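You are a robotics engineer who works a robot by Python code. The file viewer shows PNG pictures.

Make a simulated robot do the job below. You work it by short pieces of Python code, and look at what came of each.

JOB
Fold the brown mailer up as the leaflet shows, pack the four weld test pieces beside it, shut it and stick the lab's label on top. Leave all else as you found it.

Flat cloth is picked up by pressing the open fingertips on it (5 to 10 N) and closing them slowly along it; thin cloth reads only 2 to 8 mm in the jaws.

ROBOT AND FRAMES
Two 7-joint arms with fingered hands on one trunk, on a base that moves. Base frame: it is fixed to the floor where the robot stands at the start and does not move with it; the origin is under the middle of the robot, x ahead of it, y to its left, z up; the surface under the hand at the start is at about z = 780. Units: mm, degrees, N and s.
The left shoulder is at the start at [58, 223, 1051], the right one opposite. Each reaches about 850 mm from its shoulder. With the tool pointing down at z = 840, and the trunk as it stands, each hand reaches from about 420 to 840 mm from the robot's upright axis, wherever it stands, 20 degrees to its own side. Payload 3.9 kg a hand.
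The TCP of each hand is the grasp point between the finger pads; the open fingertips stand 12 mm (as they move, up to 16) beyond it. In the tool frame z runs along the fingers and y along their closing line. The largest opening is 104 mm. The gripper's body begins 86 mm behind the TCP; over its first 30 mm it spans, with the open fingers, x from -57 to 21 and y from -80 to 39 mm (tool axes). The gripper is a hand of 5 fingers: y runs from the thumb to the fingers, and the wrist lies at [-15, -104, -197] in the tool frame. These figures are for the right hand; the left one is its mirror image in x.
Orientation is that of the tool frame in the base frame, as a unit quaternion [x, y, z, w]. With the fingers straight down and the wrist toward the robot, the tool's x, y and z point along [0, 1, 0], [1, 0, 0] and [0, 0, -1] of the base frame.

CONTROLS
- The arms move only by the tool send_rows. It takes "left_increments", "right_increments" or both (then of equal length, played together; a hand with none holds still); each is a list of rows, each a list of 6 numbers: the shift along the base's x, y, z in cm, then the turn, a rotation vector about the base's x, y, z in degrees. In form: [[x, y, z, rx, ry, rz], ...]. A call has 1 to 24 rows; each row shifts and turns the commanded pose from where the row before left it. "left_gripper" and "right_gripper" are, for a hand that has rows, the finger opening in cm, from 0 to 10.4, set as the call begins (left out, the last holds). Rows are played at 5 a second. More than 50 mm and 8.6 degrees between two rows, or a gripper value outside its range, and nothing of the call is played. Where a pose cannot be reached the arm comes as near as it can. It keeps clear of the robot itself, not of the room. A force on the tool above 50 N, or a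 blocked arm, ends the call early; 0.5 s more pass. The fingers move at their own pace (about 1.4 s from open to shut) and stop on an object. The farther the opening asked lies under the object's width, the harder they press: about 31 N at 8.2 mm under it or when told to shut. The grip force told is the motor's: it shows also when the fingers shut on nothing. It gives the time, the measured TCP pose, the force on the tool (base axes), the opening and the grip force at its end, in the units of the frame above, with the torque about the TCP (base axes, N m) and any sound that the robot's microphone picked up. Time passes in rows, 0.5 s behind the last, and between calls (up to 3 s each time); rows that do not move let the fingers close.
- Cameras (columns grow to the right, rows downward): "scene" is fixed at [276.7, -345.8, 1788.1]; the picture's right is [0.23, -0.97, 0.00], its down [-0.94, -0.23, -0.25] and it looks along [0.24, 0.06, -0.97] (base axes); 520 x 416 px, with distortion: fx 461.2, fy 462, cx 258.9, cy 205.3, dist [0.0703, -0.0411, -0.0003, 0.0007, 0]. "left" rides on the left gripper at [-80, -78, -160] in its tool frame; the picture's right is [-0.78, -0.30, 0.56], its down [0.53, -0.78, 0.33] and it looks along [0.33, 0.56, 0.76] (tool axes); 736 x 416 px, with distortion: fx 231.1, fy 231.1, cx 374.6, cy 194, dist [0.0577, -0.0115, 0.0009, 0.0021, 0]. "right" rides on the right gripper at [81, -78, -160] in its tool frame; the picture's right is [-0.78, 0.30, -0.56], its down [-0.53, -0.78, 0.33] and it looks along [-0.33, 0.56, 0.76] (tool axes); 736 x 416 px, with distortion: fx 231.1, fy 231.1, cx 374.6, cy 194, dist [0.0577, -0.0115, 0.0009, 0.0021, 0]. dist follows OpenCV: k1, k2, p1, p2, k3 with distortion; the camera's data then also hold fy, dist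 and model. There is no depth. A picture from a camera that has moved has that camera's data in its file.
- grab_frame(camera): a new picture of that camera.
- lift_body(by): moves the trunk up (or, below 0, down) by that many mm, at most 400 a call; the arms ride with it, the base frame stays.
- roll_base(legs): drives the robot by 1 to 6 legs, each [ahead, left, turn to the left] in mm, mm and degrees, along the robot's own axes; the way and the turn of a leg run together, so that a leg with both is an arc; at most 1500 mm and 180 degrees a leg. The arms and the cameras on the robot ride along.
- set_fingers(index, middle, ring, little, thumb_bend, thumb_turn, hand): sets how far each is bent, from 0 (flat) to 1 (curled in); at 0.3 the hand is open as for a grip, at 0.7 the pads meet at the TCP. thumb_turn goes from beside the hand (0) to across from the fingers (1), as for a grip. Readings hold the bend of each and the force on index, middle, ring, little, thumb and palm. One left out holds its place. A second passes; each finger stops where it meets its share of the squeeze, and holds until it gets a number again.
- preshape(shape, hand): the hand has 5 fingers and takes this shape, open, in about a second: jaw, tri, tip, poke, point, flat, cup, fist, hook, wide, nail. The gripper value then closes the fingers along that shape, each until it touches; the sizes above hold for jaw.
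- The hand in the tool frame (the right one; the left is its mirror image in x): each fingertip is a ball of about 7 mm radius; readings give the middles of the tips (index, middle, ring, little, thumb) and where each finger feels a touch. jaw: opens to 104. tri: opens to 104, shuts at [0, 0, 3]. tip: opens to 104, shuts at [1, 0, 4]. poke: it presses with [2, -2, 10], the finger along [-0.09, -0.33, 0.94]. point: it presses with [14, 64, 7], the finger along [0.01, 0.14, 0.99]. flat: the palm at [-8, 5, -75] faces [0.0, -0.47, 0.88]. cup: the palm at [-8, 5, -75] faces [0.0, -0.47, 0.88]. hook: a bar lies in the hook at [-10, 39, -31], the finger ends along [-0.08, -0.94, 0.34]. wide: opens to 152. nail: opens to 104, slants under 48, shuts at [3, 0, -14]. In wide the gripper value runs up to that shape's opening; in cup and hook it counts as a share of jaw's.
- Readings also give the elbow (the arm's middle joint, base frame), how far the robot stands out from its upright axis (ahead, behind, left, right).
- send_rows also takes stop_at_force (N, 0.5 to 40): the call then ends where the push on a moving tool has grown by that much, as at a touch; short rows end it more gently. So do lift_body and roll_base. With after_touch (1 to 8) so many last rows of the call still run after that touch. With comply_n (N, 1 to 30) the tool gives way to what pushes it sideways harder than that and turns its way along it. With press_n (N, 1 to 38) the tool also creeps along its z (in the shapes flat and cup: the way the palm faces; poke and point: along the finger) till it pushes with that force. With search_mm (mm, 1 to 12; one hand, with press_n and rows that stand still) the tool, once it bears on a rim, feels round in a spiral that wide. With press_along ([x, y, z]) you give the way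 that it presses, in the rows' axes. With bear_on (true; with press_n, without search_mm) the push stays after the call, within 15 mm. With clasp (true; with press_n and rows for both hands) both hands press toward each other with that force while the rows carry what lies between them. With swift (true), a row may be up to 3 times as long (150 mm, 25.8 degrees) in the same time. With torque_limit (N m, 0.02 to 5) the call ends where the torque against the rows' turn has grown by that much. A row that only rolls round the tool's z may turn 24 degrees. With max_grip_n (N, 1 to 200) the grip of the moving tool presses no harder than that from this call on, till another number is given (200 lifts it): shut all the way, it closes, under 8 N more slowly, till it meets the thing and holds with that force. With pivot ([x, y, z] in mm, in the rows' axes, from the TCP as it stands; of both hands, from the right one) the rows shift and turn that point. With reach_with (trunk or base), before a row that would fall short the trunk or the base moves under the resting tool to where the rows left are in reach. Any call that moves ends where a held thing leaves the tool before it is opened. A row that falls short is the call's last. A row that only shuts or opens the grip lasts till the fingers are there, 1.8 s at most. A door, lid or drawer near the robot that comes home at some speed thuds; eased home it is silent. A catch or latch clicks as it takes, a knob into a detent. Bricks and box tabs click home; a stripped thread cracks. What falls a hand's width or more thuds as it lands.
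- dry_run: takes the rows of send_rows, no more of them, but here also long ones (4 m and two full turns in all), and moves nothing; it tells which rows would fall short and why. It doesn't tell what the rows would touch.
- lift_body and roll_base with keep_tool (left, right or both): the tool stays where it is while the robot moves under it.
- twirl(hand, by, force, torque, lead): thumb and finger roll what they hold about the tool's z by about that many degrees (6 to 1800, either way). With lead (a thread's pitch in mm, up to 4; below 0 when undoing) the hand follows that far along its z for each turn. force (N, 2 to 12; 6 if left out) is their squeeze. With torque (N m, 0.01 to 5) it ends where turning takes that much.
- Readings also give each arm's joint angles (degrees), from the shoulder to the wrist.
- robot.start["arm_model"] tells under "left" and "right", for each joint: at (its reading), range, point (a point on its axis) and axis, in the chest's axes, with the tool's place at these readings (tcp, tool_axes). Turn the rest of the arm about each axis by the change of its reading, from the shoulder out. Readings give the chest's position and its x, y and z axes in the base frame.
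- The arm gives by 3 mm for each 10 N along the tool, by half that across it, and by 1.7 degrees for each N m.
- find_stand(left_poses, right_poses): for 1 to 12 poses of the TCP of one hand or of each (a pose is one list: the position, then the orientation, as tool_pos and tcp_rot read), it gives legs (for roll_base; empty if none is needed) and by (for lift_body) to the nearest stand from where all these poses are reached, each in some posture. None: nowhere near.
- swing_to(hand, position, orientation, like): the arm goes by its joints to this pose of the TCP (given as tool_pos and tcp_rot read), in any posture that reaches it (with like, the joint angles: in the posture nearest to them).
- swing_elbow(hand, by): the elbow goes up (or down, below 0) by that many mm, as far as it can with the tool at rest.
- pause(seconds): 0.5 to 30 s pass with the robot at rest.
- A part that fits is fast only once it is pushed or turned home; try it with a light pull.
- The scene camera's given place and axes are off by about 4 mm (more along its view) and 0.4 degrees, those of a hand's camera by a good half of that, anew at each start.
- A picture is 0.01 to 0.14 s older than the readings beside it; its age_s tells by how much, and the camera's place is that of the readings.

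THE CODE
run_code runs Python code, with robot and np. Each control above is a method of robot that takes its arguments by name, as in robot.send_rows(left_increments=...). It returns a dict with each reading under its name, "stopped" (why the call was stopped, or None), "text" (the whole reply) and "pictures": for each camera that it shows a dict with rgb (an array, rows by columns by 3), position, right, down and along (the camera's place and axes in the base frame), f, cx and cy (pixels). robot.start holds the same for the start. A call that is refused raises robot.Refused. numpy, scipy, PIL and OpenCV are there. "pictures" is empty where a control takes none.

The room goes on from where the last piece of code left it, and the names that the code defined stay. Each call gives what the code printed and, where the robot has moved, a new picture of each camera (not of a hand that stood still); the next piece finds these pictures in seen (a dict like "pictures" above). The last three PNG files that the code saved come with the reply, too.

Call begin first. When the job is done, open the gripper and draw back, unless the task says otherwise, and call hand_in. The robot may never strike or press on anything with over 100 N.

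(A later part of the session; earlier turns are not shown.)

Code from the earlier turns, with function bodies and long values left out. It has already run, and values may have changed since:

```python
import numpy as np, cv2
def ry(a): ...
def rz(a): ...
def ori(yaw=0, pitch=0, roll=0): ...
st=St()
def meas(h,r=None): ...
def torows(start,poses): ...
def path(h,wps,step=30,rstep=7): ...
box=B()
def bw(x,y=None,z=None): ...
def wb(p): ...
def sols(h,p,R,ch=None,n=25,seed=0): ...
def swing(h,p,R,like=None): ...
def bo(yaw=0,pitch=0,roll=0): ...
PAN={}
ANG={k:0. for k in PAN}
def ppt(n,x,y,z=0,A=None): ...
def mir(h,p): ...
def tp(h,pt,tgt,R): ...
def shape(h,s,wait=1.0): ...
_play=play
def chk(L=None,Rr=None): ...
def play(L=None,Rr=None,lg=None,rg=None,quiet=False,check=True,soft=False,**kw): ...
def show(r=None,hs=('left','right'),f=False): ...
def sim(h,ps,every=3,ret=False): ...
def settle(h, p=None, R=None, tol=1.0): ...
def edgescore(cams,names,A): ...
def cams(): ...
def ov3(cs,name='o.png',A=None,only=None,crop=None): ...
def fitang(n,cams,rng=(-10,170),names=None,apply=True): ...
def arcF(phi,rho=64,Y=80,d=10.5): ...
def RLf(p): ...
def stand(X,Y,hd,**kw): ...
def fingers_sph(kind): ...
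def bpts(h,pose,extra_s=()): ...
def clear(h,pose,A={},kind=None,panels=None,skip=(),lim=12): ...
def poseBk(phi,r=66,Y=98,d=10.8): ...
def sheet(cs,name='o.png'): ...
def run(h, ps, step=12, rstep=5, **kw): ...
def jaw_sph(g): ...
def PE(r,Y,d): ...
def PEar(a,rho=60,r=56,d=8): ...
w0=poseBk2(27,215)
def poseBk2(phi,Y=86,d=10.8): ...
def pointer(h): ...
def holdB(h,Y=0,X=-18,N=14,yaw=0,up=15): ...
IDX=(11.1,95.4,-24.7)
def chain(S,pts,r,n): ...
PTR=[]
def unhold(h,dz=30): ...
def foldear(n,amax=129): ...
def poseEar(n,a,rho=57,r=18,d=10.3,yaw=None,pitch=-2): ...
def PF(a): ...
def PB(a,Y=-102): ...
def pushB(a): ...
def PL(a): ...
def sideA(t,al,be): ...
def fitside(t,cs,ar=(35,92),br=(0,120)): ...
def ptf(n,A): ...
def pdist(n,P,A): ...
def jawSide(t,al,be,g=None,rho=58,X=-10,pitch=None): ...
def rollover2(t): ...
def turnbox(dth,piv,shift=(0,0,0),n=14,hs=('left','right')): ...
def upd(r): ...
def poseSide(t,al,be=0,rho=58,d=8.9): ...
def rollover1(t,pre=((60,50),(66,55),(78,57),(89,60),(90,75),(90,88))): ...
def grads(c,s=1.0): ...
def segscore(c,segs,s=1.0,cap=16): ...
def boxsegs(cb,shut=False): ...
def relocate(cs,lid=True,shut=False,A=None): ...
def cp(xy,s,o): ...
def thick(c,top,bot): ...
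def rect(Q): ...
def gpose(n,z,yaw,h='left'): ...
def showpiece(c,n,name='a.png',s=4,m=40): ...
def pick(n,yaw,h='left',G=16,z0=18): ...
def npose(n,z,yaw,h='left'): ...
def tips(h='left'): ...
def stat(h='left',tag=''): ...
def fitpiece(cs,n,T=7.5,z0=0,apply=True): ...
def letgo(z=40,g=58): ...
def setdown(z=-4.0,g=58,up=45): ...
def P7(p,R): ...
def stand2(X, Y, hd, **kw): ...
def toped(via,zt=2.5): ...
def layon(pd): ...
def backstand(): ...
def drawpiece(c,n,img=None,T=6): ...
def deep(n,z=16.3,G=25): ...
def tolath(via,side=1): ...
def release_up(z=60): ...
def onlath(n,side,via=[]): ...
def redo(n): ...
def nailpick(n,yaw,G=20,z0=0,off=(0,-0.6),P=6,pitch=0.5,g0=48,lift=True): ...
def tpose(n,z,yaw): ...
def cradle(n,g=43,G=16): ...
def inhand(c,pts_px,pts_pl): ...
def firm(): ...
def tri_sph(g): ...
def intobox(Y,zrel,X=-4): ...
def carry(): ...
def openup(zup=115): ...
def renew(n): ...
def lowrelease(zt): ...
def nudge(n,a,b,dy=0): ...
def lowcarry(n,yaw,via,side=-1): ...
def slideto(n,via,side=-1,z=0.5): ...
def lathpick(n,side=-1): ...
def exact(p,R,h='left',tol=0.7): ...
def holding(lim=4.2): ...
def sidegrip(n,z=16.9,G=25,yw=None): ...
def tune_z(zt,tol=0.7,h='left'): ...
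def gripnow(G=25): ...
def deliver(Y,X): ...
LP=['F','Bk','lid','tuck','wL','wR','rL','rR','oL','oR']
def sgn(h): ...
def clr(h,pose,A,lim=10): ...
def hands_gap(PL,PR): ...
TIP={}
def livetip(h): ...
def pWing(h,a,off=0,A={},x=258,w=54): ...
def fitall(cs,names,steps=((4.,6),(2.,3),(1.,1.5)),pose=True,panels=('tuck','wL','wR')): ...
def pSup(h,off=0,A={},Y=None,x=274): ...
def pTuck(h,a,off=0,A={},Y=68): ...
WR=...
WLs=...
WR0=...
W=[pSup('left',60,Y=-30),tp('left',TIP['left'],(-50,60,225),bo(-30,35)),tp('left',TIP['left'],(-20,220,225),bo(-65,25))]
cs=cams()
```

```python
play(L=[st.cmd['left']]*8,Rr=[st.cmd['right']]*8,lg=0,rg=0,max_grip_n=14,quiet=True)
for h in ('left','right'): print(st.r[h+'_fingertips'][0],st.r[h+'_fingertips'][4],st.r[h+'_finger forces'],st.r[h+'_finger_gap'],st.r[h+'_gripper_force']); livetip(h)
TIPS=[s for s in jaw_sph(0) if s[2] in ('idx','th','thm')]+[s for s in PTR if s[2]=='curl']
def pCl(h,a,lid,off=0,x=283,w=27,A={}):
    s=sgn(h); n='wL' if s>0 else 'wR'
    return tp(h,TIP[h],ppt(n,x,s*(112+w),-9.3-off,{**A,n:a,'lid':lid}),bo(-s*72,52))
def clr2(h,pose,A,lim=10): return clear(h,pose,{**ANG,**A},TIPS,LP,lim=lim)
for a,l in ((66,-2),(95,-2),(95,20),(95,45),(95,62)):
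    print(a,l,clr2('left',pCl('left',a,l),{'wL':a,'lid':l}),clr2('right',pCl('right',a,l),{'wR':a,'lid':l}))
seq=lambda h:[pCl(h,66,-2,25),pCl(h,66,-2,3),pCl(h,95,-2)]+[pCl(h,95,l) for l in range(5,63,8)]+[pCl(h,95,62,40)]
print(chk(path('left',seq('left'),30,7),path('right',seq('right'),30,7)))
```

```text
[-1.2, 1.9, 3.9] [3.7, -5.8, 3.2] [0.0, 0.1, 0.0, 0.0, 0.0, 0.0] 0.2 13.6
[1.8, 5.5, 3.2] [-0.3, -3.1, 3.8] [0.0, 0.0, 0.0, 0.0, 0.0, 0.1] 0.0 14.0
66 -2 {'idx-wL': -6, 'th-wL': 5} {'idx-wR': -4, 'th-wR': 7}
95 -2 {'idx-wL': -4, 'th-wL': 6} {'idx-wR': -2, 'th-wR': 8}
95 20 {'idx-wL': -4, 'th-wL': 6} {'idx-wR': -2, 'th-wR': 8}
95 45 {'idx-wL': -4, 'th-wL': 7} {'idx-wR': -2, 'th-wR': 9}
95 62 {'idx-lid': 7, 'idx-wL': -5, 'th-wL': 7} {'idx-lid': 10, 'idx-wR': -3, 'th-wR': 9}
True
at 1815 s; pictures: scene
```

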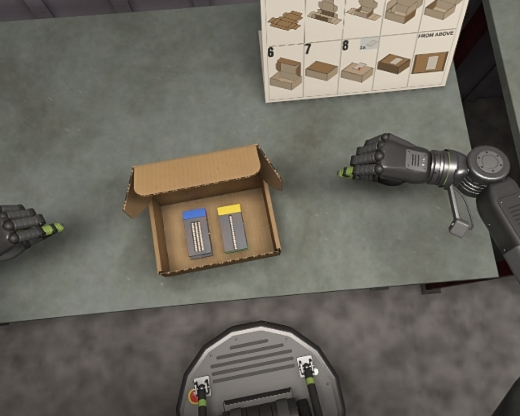

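```python
def both(f,step=8,rstep=5,**kw):
    L=path('left',f('left'),step,rstep); R_=path('right',f('right'),step,rstep); n=max(len(L),len(R_))
    rs=lambda P:[P[min(len(P)-1,int(np.ceil((i+1)*len(P)/n))-1)] for i in range(n)]
    return play(L=rs(L),Rr=rs(R_),quiet=True,**kw)
both(lambda h:[pCl(h,66,-2,40),pCl(h,66,-2,8)],step=15); settle('left'); settle('right')
both(lambda h:[pCl(h,a,-2) for a in (66,72,78,84,90)],step=3)
show(); print(st.r['left_fingertips'][0],st.r['right_fingertips'][0])
cs=cams(); ANG.update(wL=90,wR=90); fitall(cs,['Bk','lid','wL','wR'],steps=((3.,3),(1.5,2),(1.,1.))); ov3(cs)
```

```text
left B [ 58.8 125.9 209.4] Fb [ 1.1  3.6 -0.9] gap 0.2 ff [0.1, 0.0, 0.0, 0.0, 0.0, 0.1] J [79, 50, -109, 79, 25, 48, 51]
right B [  62.3 -128.3  204.6] Fb [-0.2 -4.  -1.2] gap 0.0 ff [0.1, 0.0, 0.0, 0.1, 0.0, 0.0] J [37, 38, -36, 77, 136, -54, -86]
[-2.3, 2.3, 3.8] [2.4, 5.2, 4.4]
fitall [ 0.5 -0.6 -0. ] [ 439.6 -202.2    0. ] 24.2 {'Bk': np.float64(88.5), 'lid': np.float64(0.9), 'wL': np.float64(88.2), 'wR': np.float64(90.5)}
at 1822 s; pictures: scene, right, left, o.png
```

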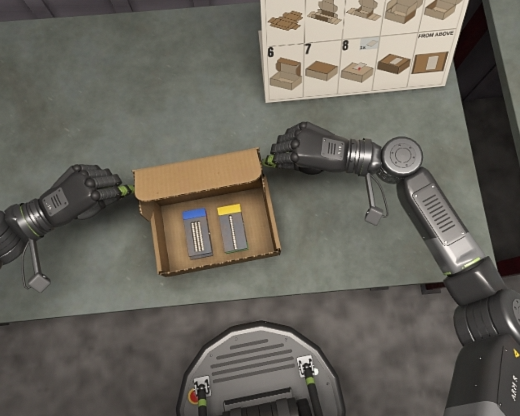

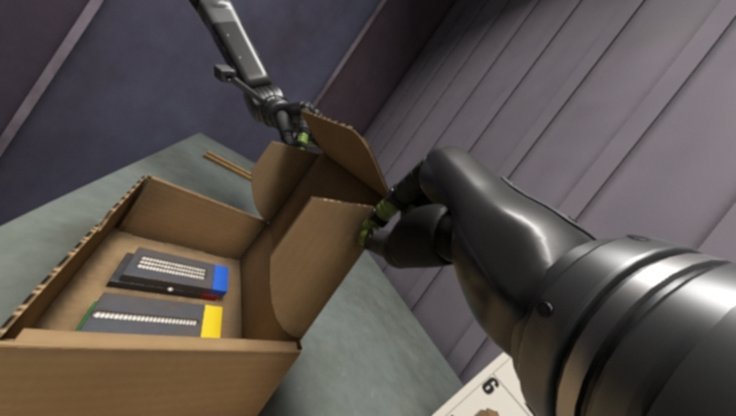

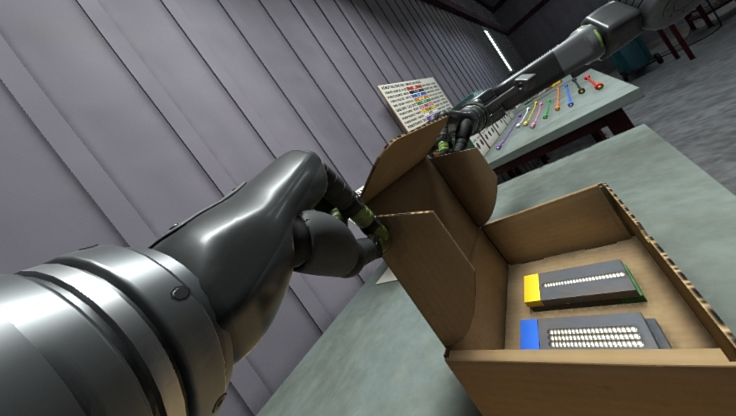

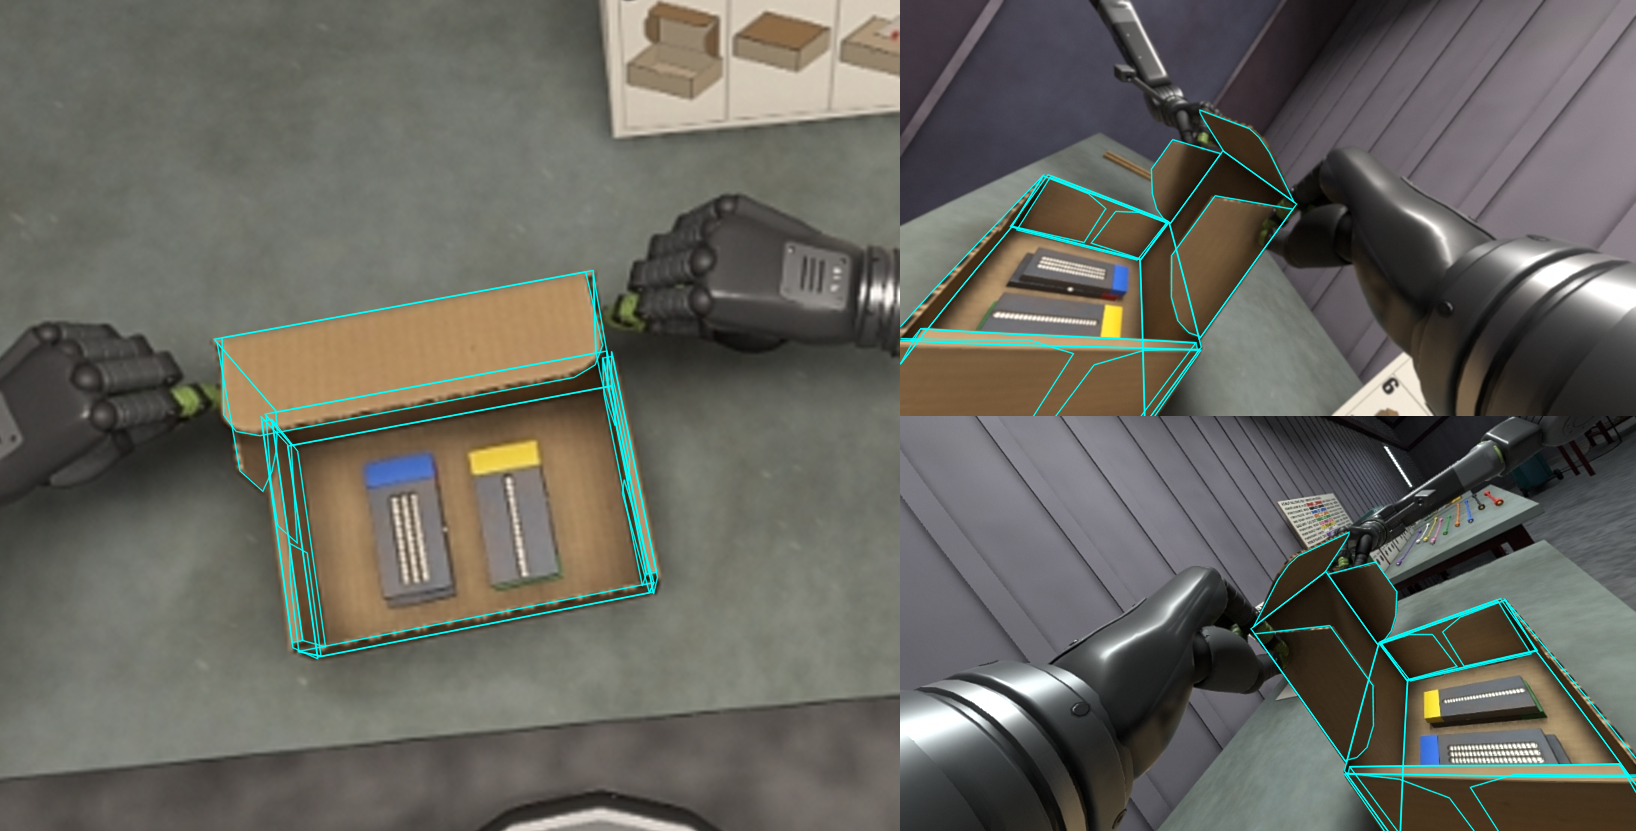

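```python
AA={'left':97,'right':95}
both(lambda h:[pCl(h,AA[h],-2),pCl(h,AA[h],0)],step=2)
both(lambda h:[pCl(h,AA[h],l) for l in range(2,31,2)],step=6)
show(); 
cs=cams(); ANG.update(wL=94,wR=94,lid=29,Bk=89.5); fitall(cs,['Bk','lid','wL','wR'],steps=((3.,3),(1.5,2),(1.,1.))); ov3(cs)
```

```text
off cmd left [-2.  -0.8  3.9] 0.4
left B [ -2.6 120.6 180.9] Fb [ 0.5  1.  -0.5] gap 0.2 ff [0.0, 0.0, 0.0, 0.1, 0.0, 0.0] J [74, 56, -108, 91, 28, 43, 41]
right B [   0.6 -122.4  176.4] Fb [ 0.2  0.1 -0.3] gap 0.0 ff [0.0, 0.1, 0.0, 0.0, 0.0, 0.1] J [25, 43, -33, 89, 137, -49, -90]
fitall [0.1 0.7 0.2] [ 439.8 -201.6    0. ] 24.4 {'Bk': np.float64(94.9), 'lid': np.float64(27.3), 'wL': np.float64(90.6), 'wR': np.float64(92.9)}
at 1827 s; pictures: scene, right, left, o.png
```

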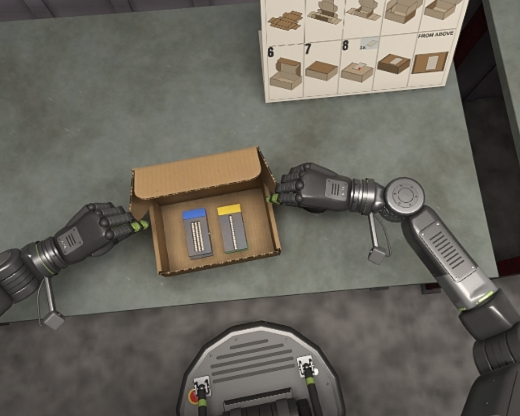

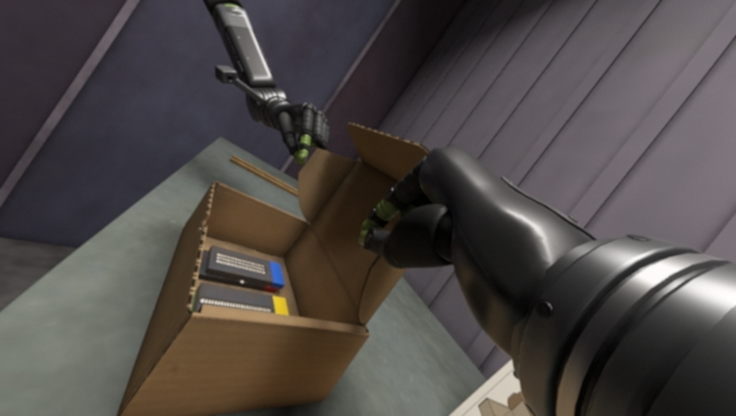

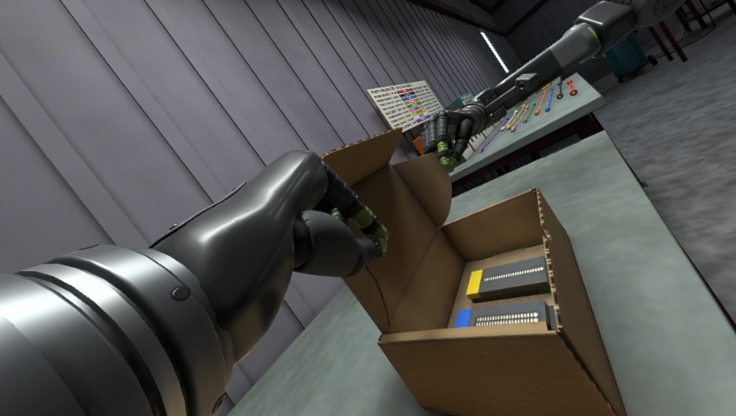

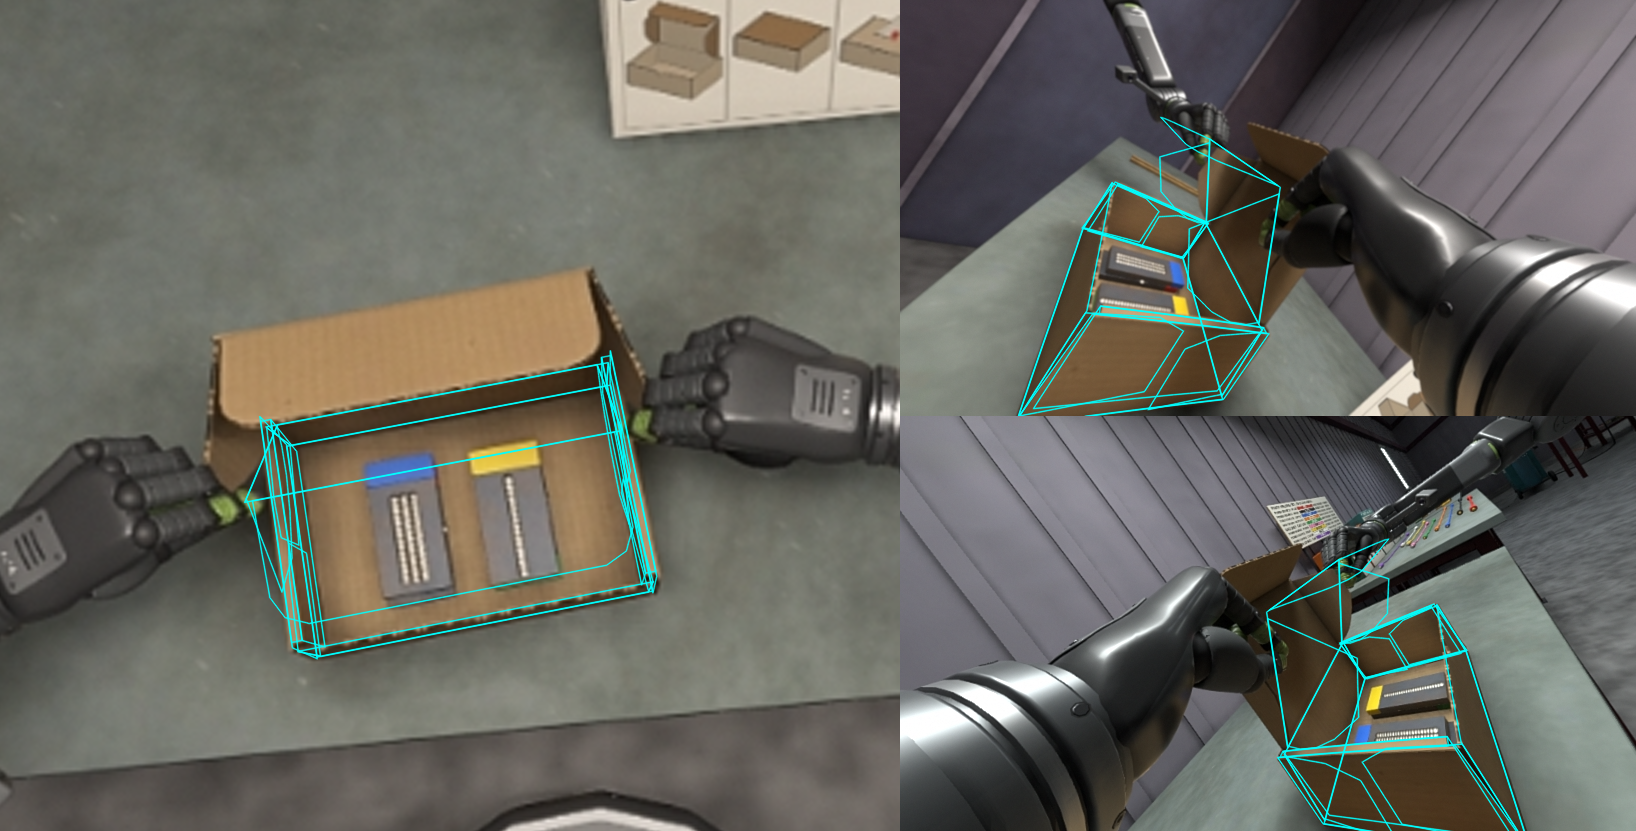

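```python
ANG.update(Bk=88.5,lid=0,wL=70,wR=72,tuck=69)
print(ANG)
show()
cs=cams()
import inspect
ov3(cs)
```

```text
{'base': 0.0, 'F': 87.0, 'Bk': 88.5, 'lid': 0, 'tuck': 69, 'eFL': 91, 'eBL': 86.0, 'wL': 70, 'oL': 90, 'rL': 90.0, 'iL': 90.0, 'eFR': 94.0, 'eBR': 89.0, 'wR': 72, 'oR': 90, 'rR': 90.0, 'iR': 90.0}
left B [ -2.7 120.  180.9] Fb [ 0.5  1.  -0.5] gap 0.2 ff [0.0, 0.0, 0.0, 0.1, 0.0, 0.0] J [74, 56, -108, 91, 28, 43, 41]
right B [-1.000e-01 -1.230e+02  1.764e+02] Fb [ 0.2  0.1 -0.3] gap 0.0 ff [0.0, 0.1, 0.0, 0.0, 0.0, 0.1] J [25, 43, -33, 89, 137, -49, -90]
at 1827 s; pictures: o.png
```

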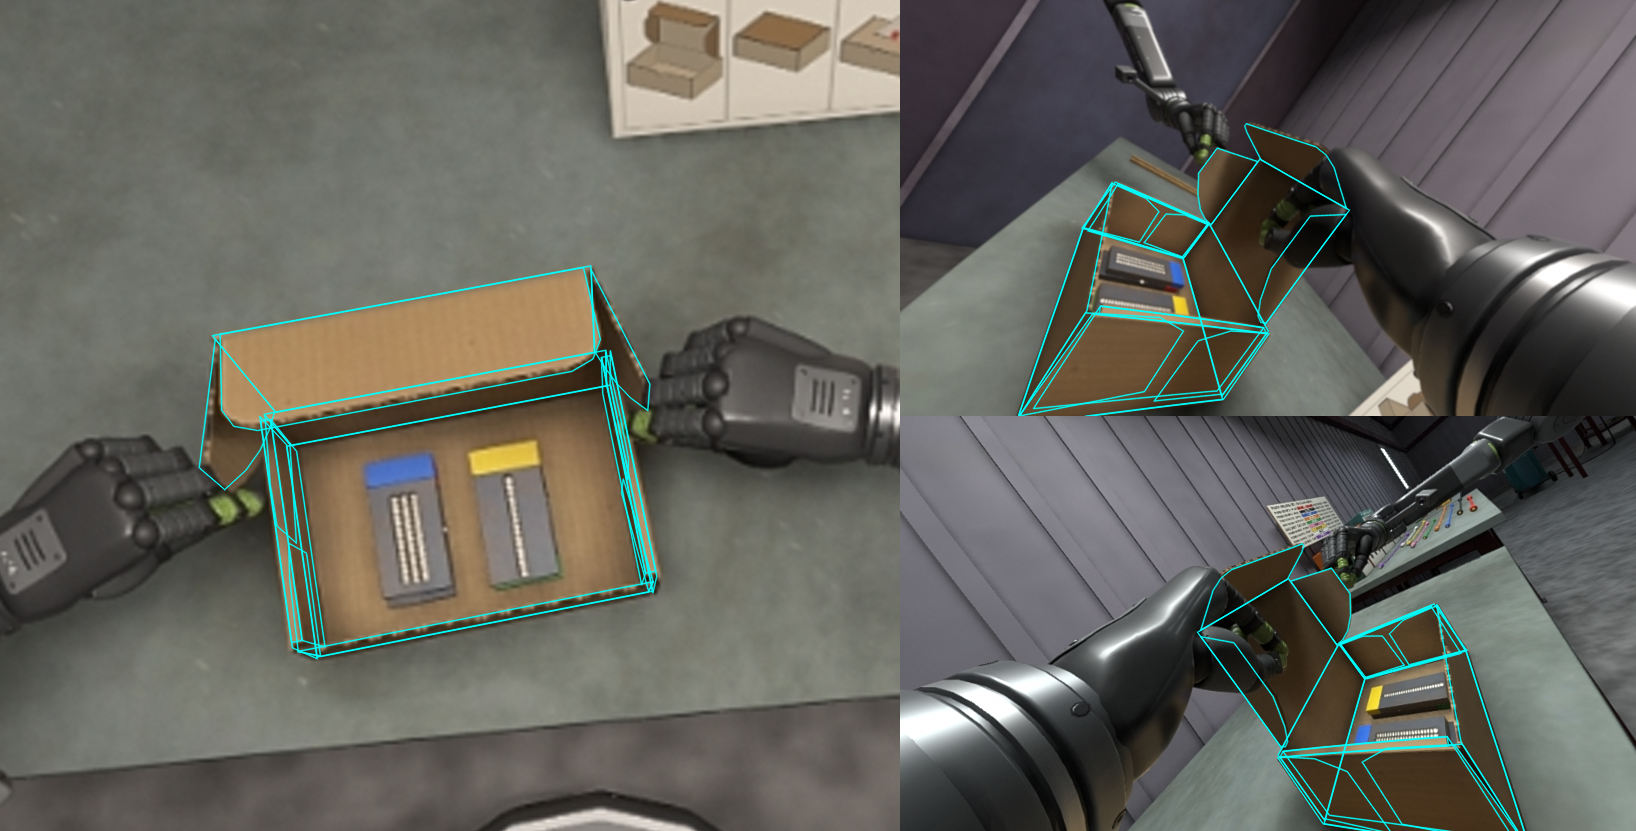

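```python
def f(h):
    s=sgn(h); p,R=meas(h); b=wb(p)
    return [(bw(b+[-15,s*15,0]),R),(bw([-25,s*200,200]),R)]
both(f,step=12)
show()
cs=cams(); fitall(cs,['Bk','lid','wL','wR','tuck']); ov3(cs)
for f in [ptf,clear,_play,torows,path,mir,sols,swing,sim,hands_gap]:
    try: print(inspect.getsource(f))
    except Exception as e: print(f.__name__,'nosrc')
print({k:(v[0],) for k,v in PAN.items()})
print(TIP,IDX)
print(TIPS,LP)
```

```text
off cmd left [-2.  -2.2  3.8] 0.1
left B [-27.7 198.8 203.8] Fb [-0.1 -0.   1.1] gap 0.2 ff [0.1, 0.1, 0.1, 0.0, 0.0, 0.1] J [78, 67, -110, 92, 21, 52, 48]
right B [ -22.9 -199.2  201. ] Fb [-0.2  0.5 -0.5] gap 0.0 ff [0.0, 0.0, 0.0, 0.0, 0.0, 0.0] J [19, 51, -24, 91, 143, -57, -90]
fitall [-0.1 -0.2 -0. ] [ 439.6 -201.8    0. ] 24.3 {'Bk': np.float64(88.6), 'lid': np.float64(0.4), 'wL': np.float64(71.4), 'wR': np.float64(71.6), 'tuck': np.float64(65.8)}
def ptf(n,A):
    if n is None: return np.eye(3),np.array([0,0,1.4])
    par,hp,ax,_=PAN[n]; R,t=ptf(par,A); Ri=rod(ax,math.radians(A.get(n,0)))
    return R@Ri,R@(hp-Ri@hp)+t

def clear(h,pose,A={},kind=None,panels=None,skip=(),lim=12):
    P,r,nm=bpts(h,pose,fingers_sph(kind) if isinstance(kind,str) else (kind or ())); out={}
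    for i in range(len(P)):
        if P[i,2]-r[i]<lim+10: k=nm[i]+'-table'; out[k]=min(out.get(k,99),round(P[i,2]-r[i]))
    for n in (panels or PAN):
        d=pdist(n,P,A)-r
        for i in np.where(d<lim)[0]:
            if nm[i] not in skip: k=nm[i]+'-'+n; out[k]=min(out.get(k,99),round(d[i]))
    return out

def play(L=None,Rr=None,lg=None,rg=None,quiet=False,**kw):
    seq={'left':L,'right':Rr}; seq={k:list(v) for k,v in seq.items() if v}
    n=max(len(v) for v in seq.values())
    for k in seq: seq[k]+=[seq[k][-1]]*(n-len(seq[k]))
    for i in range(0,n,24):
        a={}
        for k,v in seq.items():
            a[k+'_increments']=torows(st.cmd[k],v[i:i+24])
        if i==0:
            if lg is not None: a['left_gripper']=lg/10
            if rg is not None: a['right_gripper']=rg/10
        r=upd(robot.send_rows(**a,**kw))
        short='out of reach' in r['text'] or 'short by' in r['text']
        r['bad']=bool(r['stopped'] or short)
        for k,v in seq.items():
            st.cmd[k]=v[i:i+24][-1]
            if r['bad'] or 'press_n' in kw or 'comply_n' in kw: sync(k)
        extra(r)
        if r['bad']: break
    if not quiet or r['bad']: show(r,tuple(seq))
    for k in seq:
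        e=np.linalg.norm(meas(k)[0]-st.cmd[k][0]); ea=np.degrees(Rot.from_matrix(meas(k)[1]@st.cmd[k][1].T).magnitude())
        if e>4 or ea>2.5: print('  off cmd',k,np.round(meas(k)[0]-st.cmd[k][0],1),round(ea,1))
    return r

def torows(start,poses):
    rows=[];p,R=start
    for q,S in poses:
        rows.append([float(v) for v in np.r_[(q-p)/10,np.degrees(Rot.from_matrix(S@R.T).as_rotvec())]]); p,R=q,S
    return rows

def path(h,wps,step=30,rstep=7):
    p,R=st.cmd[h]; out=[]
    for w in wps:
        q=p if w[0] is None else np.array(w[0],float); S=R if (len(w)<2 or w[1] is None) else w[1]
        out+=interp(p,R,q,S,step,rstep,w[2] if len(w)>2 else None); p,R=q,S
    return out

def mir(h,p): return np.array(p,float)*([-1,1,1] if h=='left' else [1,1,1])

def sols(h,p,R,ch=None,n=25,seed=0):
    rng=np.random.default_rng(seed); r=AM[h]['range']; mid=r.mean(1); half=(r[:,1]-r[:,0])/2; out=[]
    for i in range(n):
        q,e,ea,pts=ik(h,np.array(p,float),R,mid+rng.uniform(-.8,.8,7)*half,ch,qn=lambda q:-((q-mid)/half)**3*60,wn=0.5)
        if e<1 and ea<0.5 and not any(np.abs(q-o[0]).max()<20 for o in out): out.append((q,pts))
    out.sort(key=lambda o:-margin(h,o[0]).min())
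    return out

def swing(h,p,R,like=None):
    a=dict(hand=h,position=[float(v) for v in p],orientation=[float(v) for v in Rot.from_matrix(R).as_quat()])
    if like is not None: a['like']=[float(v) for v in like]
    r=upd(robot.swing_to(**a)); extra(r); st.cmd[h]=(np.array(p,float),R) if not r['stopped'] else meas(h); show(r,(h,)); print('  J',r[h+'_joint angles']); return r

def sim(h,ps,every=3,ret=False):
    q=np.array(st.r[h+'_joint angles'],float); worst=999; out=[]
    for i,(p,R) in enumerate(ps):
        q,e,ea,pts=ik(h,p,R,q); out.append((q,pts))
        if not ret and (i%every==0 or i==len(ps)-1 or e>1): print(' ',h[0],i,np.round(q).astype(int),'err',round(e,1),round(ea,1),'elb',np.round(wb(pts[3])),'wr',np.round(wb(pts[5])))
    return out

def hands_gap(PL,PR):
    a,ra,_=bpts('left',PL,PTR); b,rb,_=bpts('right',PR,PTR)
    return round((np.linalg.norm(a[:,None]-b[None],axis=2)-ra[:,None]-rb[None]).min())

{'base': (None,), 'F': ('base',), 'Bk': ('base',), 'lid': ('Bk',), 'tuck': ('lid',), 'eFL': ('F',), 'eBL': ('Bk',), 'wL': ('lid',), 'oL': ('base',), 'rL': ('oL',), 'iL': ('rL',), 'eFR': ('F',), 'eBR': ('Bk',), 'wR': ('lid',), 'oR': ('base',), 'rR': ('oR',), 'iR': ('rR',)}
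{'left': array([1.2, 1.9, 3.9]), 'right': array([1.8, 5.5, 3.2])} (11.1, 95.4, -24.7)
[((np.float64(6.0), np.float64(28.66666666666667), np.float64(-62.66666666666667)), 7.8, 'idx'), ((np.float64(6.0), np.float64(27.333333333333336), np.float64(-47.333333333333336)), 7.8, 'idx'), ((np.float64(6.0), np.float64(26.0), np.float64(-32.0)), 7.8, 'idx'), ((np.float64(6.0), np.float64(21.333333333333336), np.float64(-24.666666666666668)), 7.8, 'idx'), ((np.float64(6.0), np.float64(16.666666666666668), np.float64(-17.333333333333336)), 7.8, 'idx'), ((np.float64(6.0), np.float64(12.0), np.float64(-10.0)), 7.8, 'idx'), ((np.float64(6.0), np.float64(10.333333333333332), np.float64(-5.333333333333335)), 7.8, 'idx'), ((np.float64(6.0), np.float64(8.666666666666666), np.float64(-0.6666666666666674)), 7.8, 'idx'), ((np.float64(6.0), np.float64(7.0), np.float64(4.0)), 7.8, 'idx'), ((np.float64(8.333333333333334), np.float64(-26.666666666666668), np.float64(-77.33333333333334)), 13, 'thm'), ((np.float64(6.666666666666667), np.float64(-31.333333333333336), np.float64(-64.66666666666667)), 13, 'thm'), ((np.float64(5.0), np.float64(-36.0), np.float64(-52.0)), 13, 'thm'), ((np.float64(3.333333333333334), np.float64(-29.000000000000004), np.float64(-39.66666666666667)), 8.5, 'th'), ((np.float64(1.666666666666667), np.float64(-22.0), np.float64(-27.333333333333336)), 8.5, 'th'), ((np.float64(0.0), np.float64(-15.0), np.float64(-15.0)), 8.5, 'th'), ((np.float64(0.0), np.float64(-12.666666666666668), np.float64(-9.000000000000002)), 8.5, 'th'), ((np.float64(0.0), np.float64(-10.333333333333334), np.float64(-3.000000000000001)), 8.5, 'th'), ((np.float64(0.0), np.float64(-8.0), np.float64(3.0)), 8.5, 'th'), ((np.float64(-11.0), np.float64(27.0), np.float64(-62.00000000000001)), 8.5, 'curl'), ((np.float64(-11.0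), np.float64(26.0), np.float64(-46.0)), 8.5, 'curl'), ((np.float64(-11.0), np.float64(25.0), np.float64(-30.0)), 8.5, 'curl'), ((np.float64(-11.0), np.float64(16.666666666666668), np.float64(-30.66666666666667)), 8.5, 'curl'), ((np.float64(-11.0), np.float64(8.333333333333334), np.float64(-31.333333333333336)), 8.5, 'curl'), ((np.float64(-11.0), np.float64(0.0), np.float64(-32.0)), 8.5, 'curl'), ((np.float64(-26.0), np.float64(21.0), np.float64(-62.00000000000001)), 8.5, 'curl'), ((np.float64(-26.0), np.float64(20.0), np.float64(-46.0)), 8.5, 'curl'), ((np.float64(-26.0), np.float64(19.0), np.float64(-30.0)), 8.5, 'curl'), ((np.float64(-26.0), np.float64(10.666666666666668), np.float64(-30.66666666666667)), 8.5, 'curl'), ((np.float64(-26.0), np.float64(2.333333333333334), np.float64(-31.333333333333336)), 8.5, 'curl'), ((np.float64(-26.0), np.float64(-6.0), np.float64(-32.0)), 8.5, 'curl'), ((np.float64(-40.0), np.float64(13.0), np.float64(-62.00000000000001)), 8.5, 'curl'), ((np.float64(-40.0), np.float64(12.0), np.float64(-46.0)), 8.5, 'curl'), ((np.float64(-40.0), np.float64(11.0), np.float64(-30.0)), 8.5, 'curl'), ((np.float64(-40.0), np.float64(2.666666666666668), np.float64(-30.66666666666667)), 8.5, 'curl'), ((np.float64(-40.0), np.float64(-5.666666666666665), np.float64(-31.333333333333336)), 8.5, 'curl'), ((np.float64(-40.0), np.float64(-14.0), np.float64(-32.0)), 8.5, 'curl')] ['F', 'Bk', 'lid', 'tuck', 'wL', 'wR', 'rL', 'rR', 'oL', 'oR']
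at 1829 s; pictures: scene, right, left, o.png
```

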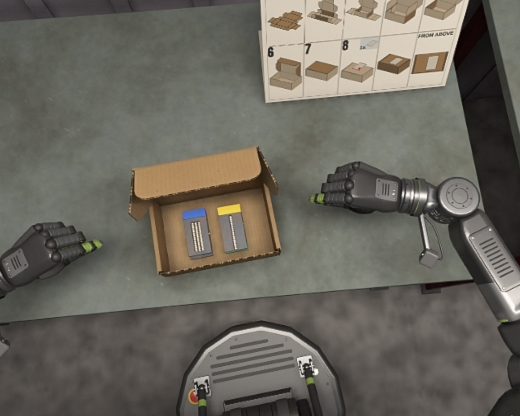

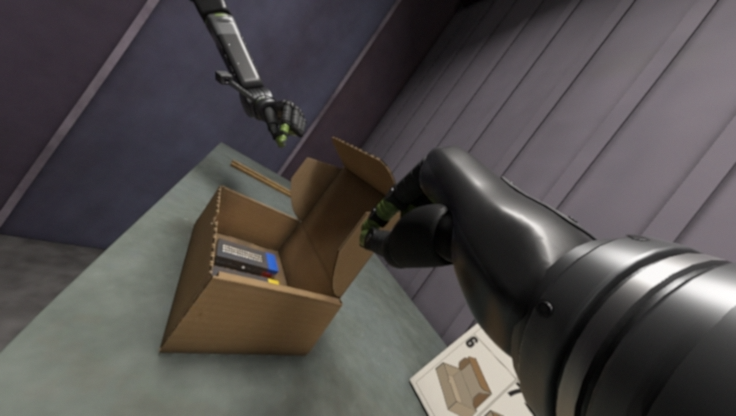

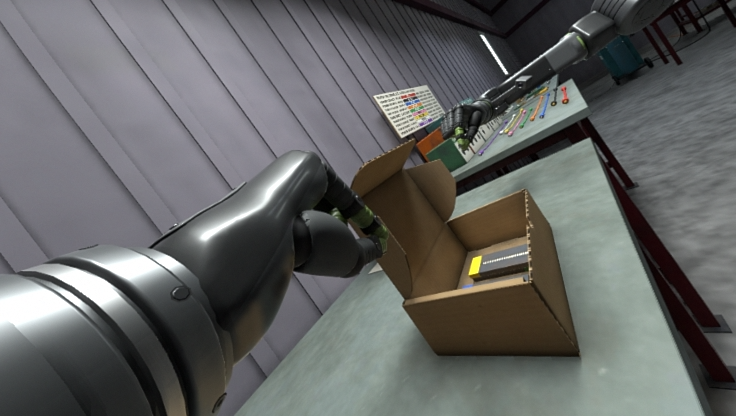

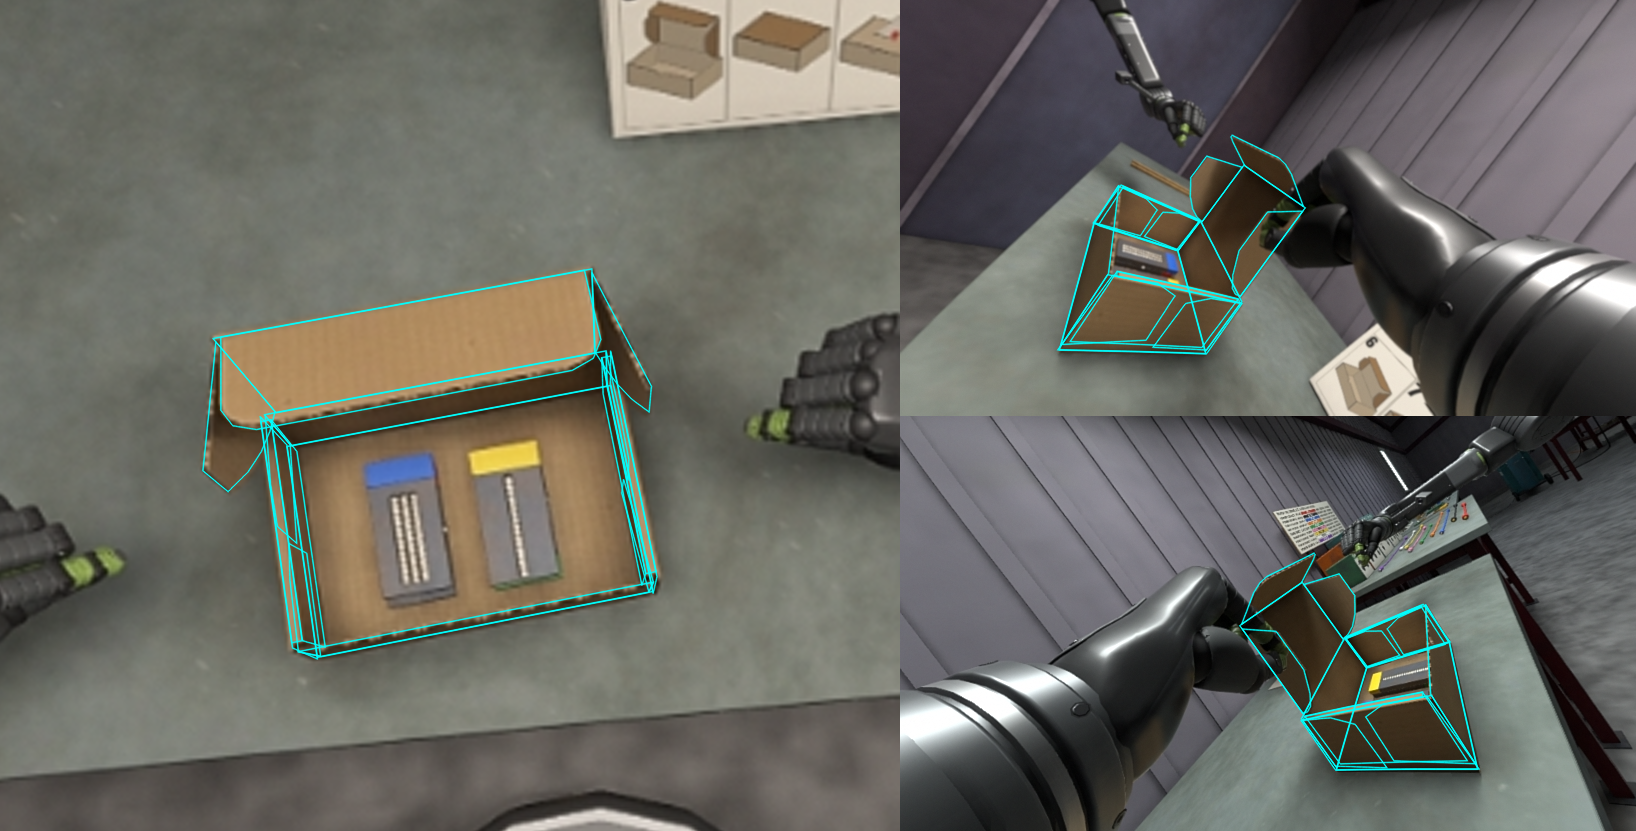

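```python
def jtips(g):
    t=g/104
    return np.array([[6,7+52*t,4-t],[-11,7+52*t,4],[-27.5,8+52*t,0],[0,-8-52*t,3-t]])
def pStr(h,o,g,lid,a=95,x=268,k=0.5,offb=0,offt=0,T=None,ret=False):
    # thumb on the side flap, the nearest fingertip on the back of the lid
    s=sgn(h); n='wL' if s>0 else 'wR'; A={**ANG,n:a,'lid':lid}
    Rb=ry(-k*lid)@ori(-s*o[0],o[1],-s*o[2]); T=jtips(g) if T is None else T
    T=np.array([mir(h,t) for t in T])@Rb.T
    Rl,tl=ptf('lid',A); nl=Rl[:,2]
    def zl(w):
        th=ppt(n,x,s*(112+w),-8.6-offt,A); F=th+T[:3]-T[3]; return th,F,(F-tl)@Rl
    z0=zl(0)[2][:,2].max(); z1=zl(1)[2][:,2].max(); w=(-8.4-offb-z0)/(z1-z0)
    th,F,Q=zl(w); pose=(bw(th-T[3]),rz(box.th)@Rb)
    return (pose,w,Q) if ret else pose
print(np.round(ry(-30)@[0,0,1],2), np.round(ori(-40,30,-20),2))
res=[]
for yaw in (20,30,40,50,60):
  for pitch in (0,15,30):
    for roll in (0,15,30,45):
      for g in (45,60):
        o=(yaw,pitch,roll); worst={}
        for lid in (0,25,55):
            pose,w,Q=pStr('left',o,g,lid,k=0.3,ret=True)
            c=clear('left',pose,{**ANG,'wL':95,'lid':lid},jaw_sph(g),LP,lim=10)
            for kk,v in c.items(): worst[kk]=min(worst.get(kk,99),v)
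            if lid==0: w0,Q0=w,Q[Q[:,2].argmax()]
        w1,Q1=w,Q[Q[:,2].argmax()]
        if min(worst.values())>=-2 and 25<w0<58 and Q0[1]<100 and Q0[0]<303 and Q1[0]<305 and w1<60:
            print(o,g,'w',round(w0),round(w1),'Q',np.round(Q0[:2]),np.round(Q1[:2]),worst)
```

```text
[-0.5   0.    0.87] [[ 0.74  0.66  0.14]
 [ 0.61 -0.56 -0.56]
 [-0.3   0.5  -0.81]]
(20, 0, 15) 45 w 45 35 Q [270.  90.] [236.  91.] {'idx-lid': -1, 'mid-lid': 1, 'thm-tuck': 7, 'mid-wL': 3, 'th-wL': -1, 'ring-lid': 10, 'thm-lid': 5, 'th-lid': 10, 'ring-wL': 10, 'thm-wL': 4}
(20, 0, 30) 45 w 45 34 Q [271.  91.] [227. 105.] {'idx-lid': -1, 'mid-lid': -1, 'mid-wL': 2, 'th-wL': -1, 'ring-lid': 5, 'ring-wL': 5}
(20, 0, 45) 45 w 46 32 Q [273.  91.] [215. 117.] {'idx-lid': -1, 'mid-lid': 0, 'ring-lid': 1, 'mid-wL': 4, 'th-wL': -1, 'ring-wL': 1}
(20, 15, 15) 45 w 43 42 Q [285.  91.] [249.  91.] {'idx-lid': -1, 'mid-lid': 2, 'idx-tuck': 3, 'idx-wL': 10, 'mid-wL': 4, 'th-wL': -1}
(20, 15, 15) 60 w 56 56 Q [290.  85.] [244.  85.] {'idx-lid': -1, 'mid-lid': 2, 'idx-tuck': 2, 'mid-tuck': 9, 'th-wL': -2, 'thm-tuck': 10, 'mid-wL': 7, 'ring-lid': 7, 'ring-wL': 8, 'th-rL': 9}
(20, 15, 30) 45 w 43 43 Q [287.  92.] [251.  92.] {'idx-lid': -1, 'mid-lid': 0, 'idx-tuck': 6, 'idx-wL': 8, 'mid-wL': 3, 'th-wL': -1, 'ring-lid': 5, 'ring-wL': 6}
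(20, 15, 30) 60 w 56 56 Q [291.  86.] [246.  86.] {'idx-lid': -1, 'mid-lid': 0, 'idx-tuck': 5, 'th-wL': -2, 'ring-lid': 3, 'mid-wL': 7, 'ring-wL': 4, 'th-rL': 9}
(20, 15, 45) 45 w 42 42 Q [288.  93.] [238. 103.] {'idx-lid': -1, 'mid-lid': -1, 'idx-wL': 8, 'mid-wL': 4, 'th-wL': -1, 'ring-lid': 1, 'ring-wL': 2}
(20, 15, 45) 60 w 56 55 Q [292.  87.] [233.  96.] {'idx-lid': -1, 'mid-lid': -1, 'idx-tuck': 8, 'idx-wL': 10, 'th-wL': -2, 'ring-lid': 0, 'ring-wL': 1, 'mid-wL': 8, 'th-rL': 9}
(20, 30, 30) 45 w 36 47 Q [301.  95.] [266.  94.] {'idx-lid': -1, 'mid-lid': 2, 'idx-tuck': 0, 'idx-wL': 5, 'mid-wL': 4, 'th-wL': -1, 'ring-lid': 8, 'ring-wL': 9}
(20, 30, 45) 45 w 36 47 Q [302.  96.] [267.  95.] {'idx-lid': -1, 'mid-lid': 1, 'idx-tuck': 3, 'idx-wL': 4, 'th-wL': -1, 'mid-wL': 4, 'ring-lid': 4, 'ring-wL': 5}
(30, 0, 15) 45 w 40 30 Q [270.  82.] [239.  83.] {'idx-lid': -1, 'mid-lid': 3, 'thm-tuck': 7, 'th-wL': -2, 'ring-lid': 10, 'thm-lid': 5, 'th-lid': 8, 'thm-wL': 4}
(30, 0, 15) 60 w 53 41 Q [270.  73.] [231.  74.] {'idx-lid': -1, 'mid-lid': 3, 'idx-tuck': 9, 'thm-tuck': 3, 'th-wL': -2, 'ring-lid': 10, 'thm-lid': 0, 'th-lid': 9, 'thm-wL': 0}
(30, 0, 30) 45 w 40 31 Q [271.  82.] [240.  83.] {'idx-lid': -1, 'mid-lid': 0, 'th-wL': -2, 'ring-lid': 4, 'mid-wL': 10, 'ring-wL': 5}
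(30, 0, 30) 60 w 53 42 Q [272.  74.] [232.  74.] {'idx-lid': -1, 'mid-lid': 0, 'th-wL': -2, 'ring-lid': 4, 'ring-wL': 8}
(30, 0, 45) 45 w 40 30 Q [273.  83.] [228.  94.] {'idx-lid': -1, 'mid-lid': 0, 'th-wL': -2, 'ring-lid': 0, 'ring-wL': 2}
(30, 0, 45) 60 w 53 40 Q [273.  74.] [220.  85.] {'idx-lid': -1, 'mid-lid': 0, 'th-wL': -2, 'ring-lid': 0, 'lit-lid': 7, 'ring-wL': 7, 'lit-wL': 8}
(30, 15, 0) 45 w 38 38 Q [284.  83.] [251.  83.] {'idx-lid': -1, 'mid-lid': 6, 'idx-tuck': 0, 'mid-tuck': 10, 'thm-tuck': 1, 'th-wL': -2}
(30, 15, 15) 45 w 38 38 Q [285.  83.] [252.  83.] {'idx-lid': -1, 'mid-lid': 4, 'idx-tuck': 4, 'th-wL': -2}
(30, 15, 15) 60 w 50 51 Q [289.  75.] [248.  75.] {'idx-lid': -1, 'mid-lid': 4, 'idx-tuck': 3, 'th-wL': -2}
(30, 15, 30) 45 w 37 39 Q [287.  84.] [254.  84.] {'idx-lid': -1, 'mid-lid': 2, 'idx-tuck': 9, 'th-wL': -2, 'ring-lid': 6, 'ring-wL': 8}
(30, 15, 30) 60 w 50 51 Q [291.  75.] [249.  75.] {'idx-lid': -1, 'mid-lid': 2, 'idx-tuck': 6, 'th-wL': -2, 'ring-lid': 6}
(30, 15, 45) 45 w 37 40 Q [288.  84.] [240.  93.] {'idx-lid': -1, 'mid-lid': -1, 'th-wL': -2, 'ring-lid': 2, 'ring-wL': 4}
(30, 15, 45) 60 w 50 52 Q [292.  76.] [236.  84.] {'idx-lid': -1, 'mid-lid': 0, 'th-wL': -2, 'ring-lid': 2, 'lit-lid': 9, 'ring-wL': 10, 'lit-wL': 10}
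(30, 30, 15) 45 w 32 43 Q [299.  87.] [267.  86.] {'idx-lid': -2, 'mid-lid': 5, 'idx-tuck': 0, 'mid-tuck': 9, 'th-wL': -2}
(30, 30, 30) 45 w 31 43 Q [301.  87.] [269.  86.] {'idx-lid': -1, 'idx-tuck': 2, 'th-wL': -2, 'mid-lid': 4, 'ring-lid': 9}
(30, 30, 45) 45 w 31 44 Q [302.  88.] [270.  87.] {'idx-lid': -1, 'idx-tuck': 4, 'th-wL': -2, 'mid-lid': 2, 'ring-lid': 6, 'ring-wL': 8}
(40, 0, 15) 45 w 33 25 Q [270.  74.] [243.  75.] {'idx-lid': -1, 'mid-lid': 5, 'thm-tuck': 8, 'th-wL': -2, 'thm-lid': 7, 'th-lid': 6, 'thm-wL': 6}
(40, 0, 15) 60 w 45 34 Q [270.  64.] [236.  65.] {'idx-lid': -1, 'mid-lid': 5, 'thm-tuck': 2, 'th-wL': -2, 'thm-lid': 1, 'thm-wL': -1, 'th-lid': 4}
(40, 0, 30) 45 w 33 26 Q [271.  75.] [244.  75.] {'idx-lid': -1, 'mid-lid': 2, 'th-wL': -2, 'ring-lid': 7, 'th-lid': 10}
(40, 0, 30) 60 w 45 35 Q [271.  64.] [237.  65.] {'idx-lid': -1, 'mid-lid': 2, 'th-wL': -2, 'ring-lid': 7}
(40, 0, 45) 45 w 34 26 Q [273.  75.] [231.  85.] {'idx-lid': -1, 'mid-lid': 0, 'th-wL': -2, 'ring-lid': 2, 'ring-wL': 10}
(40, 0, 45) 60 w 45 35 Q [273.  65.] [224.  74.] {'idx-lid': -1, 'mid-lid': 0, 'th-wL': -2, 'ring-lid': 2}
(40, 15, 0) 45 w 31 32 Q [284.  76.] [255.  76.] {'idx-lid': -1, 'idx-tuck': 0, 'thm-tuck': 4, 'th-wL': -2, 'mid-lid': 8, 'thm-lid': 9, 'thm-wL': 10}
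(40, 15, 0) 60 w 42 43 Q [288.  66.] [251.  65.] {'idx-lid': -2, 'idx-tuck': -1, 'thm-tuck': -1, 'th-wL': -2, 'mid-lid': 8, 'thm-lid': 9, 'thm-wL': 8}
(40, 15, 15) 45 w 31 33 Q [285.  76.] [256.  76.] {'idx-lid': -1, 'idx-tuck': 5, 'th-wL': -2, 'mid-lid': 6}
(40, 15, 15) 60 w 42 44 Q [289.  66.] [253.  66.] {'idx-lid': -1, 'idx-tuck': 4, 'th-wL': -2, 'mid-lid': 6}
(40, 15, 30) 45 w 31 34 Q [287.  77.] [258.  76.] {'idx-lid': -1, 'th-wL': -2, 'mid-lid': 3, 'ring-lid': 10}
(40, 15, 30) 60 w 42 45 Q [291.  66.] [254.  66.] {'idx-lid': -1, 'idx-tuck': 8, 'th-wL': -2, 'mid-lid': 3, 'ring-lid': 10}
(40, 15, 45) 45 w 31 35 Q [288.  77.] [259.  77.] {'idx-lid': -1, 'mid-lid': 0, 'th-wL': -2, 'ring-lid': 4}
(40, 15, 45) 60 w 42 46 Q [292.  67.] [255.  67.] {'idx-lid': -1, 'mid-lid': 0, 'th-wL': -2, 'ring-lid': 4}
(40, 30, 15) 45 w 26 38 Q [299.  80.] [271.  79.] {'idx-lid': -1, 'idx-tuck': 0, 'th-wL': -2, 'mid-lid': 7}
(40, 30, 30) 45 w 26 38 Q [301.  81.] [272.  80.] {'idx-lid': -1, 'idx-tuck': 3, 'th-wL': -2, 'mid-lid': 5}
(40, 30, 45) 45 w 25 39 Q [302.  82.] [273.  81.] {'idx-lid': -1, 'idx-tuck': 5, 'th-wL': -2, 'mid-lid': 3, 'ring-lid': 8}
(50, 0, 15) 60 w 35 26 Q [270.  56.] [242.  57.] {'idx-lid': -1, 'thm-tuck': 2, 'th-wL': -2, 'thm-lid': 3, 'thm-wL': 3, 'mid-lid': 7, 'th-lid': 3}
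(50, 0, 30) 45 w 25 19 Q [271.  69.] [249.  69.] {'idx-lid': -1, 'th-wL': -2, 'mid-lid': 3, 'th-lid': 6}
(50, 0, 30) 60 w 35 27 Q [271.  56.] [243.  57.] {'idx-lid': -1, 'th-wL': -2, 'mid-lid': 3, 'thm-lid': 8, 'thm-wL': 8, 'th-lid': 7}
(50, 0, 45) 45 w 26 21 Q [272.  69.] [235.  77.] {'idx-lid': -1, 'mid-lid': 0, 'th-wL': -2, 'ring-lid': 3, 'th-lid': 8}
(50, 0, 45) 60 w 35 28 Q [273.  57.] [229.  65.] {'idx-lid': -1, 'mid-lid': 0, 'th-wL': -2, 'ring-lid': 3, 'th-lid': 10}
(50, 15, 0) 60 w 33 36 Q [287.  58.] [257.  58.] {'idx-lid': -2, 'idx-tuck': -1, 'thm-tuck': 2, 'th-wL': -2, 'mid-lid': 10, 'thm-lid': 6, 'thm-wL': 6}
(50, 15, 15) 60 w 32 36 Q [289.  58.] [259.  58.] {'idx-lid': -1, 'idx-tuck': 5, 'th-wL': -2, 'mid-lid': 7, 'thm-lid': 10, 'thm-wL': 10}
(50, 15, 30) 60 w 32 37 Q [290.  59.] [260.  59.] {'idx-lid': -1, 'idx-tuck': 9, 'th-wL': -2, 'mid-lid': 4}
(50, 15, 45) 60 w 33 38 Q [292.  60.] [261.  59.] {'idx-lid': -1, 'th-wL': -2, 'mid-lid': 1, 'ring-lid': 6}
at 1829 s; pictures: none, as the robot has not moved
```

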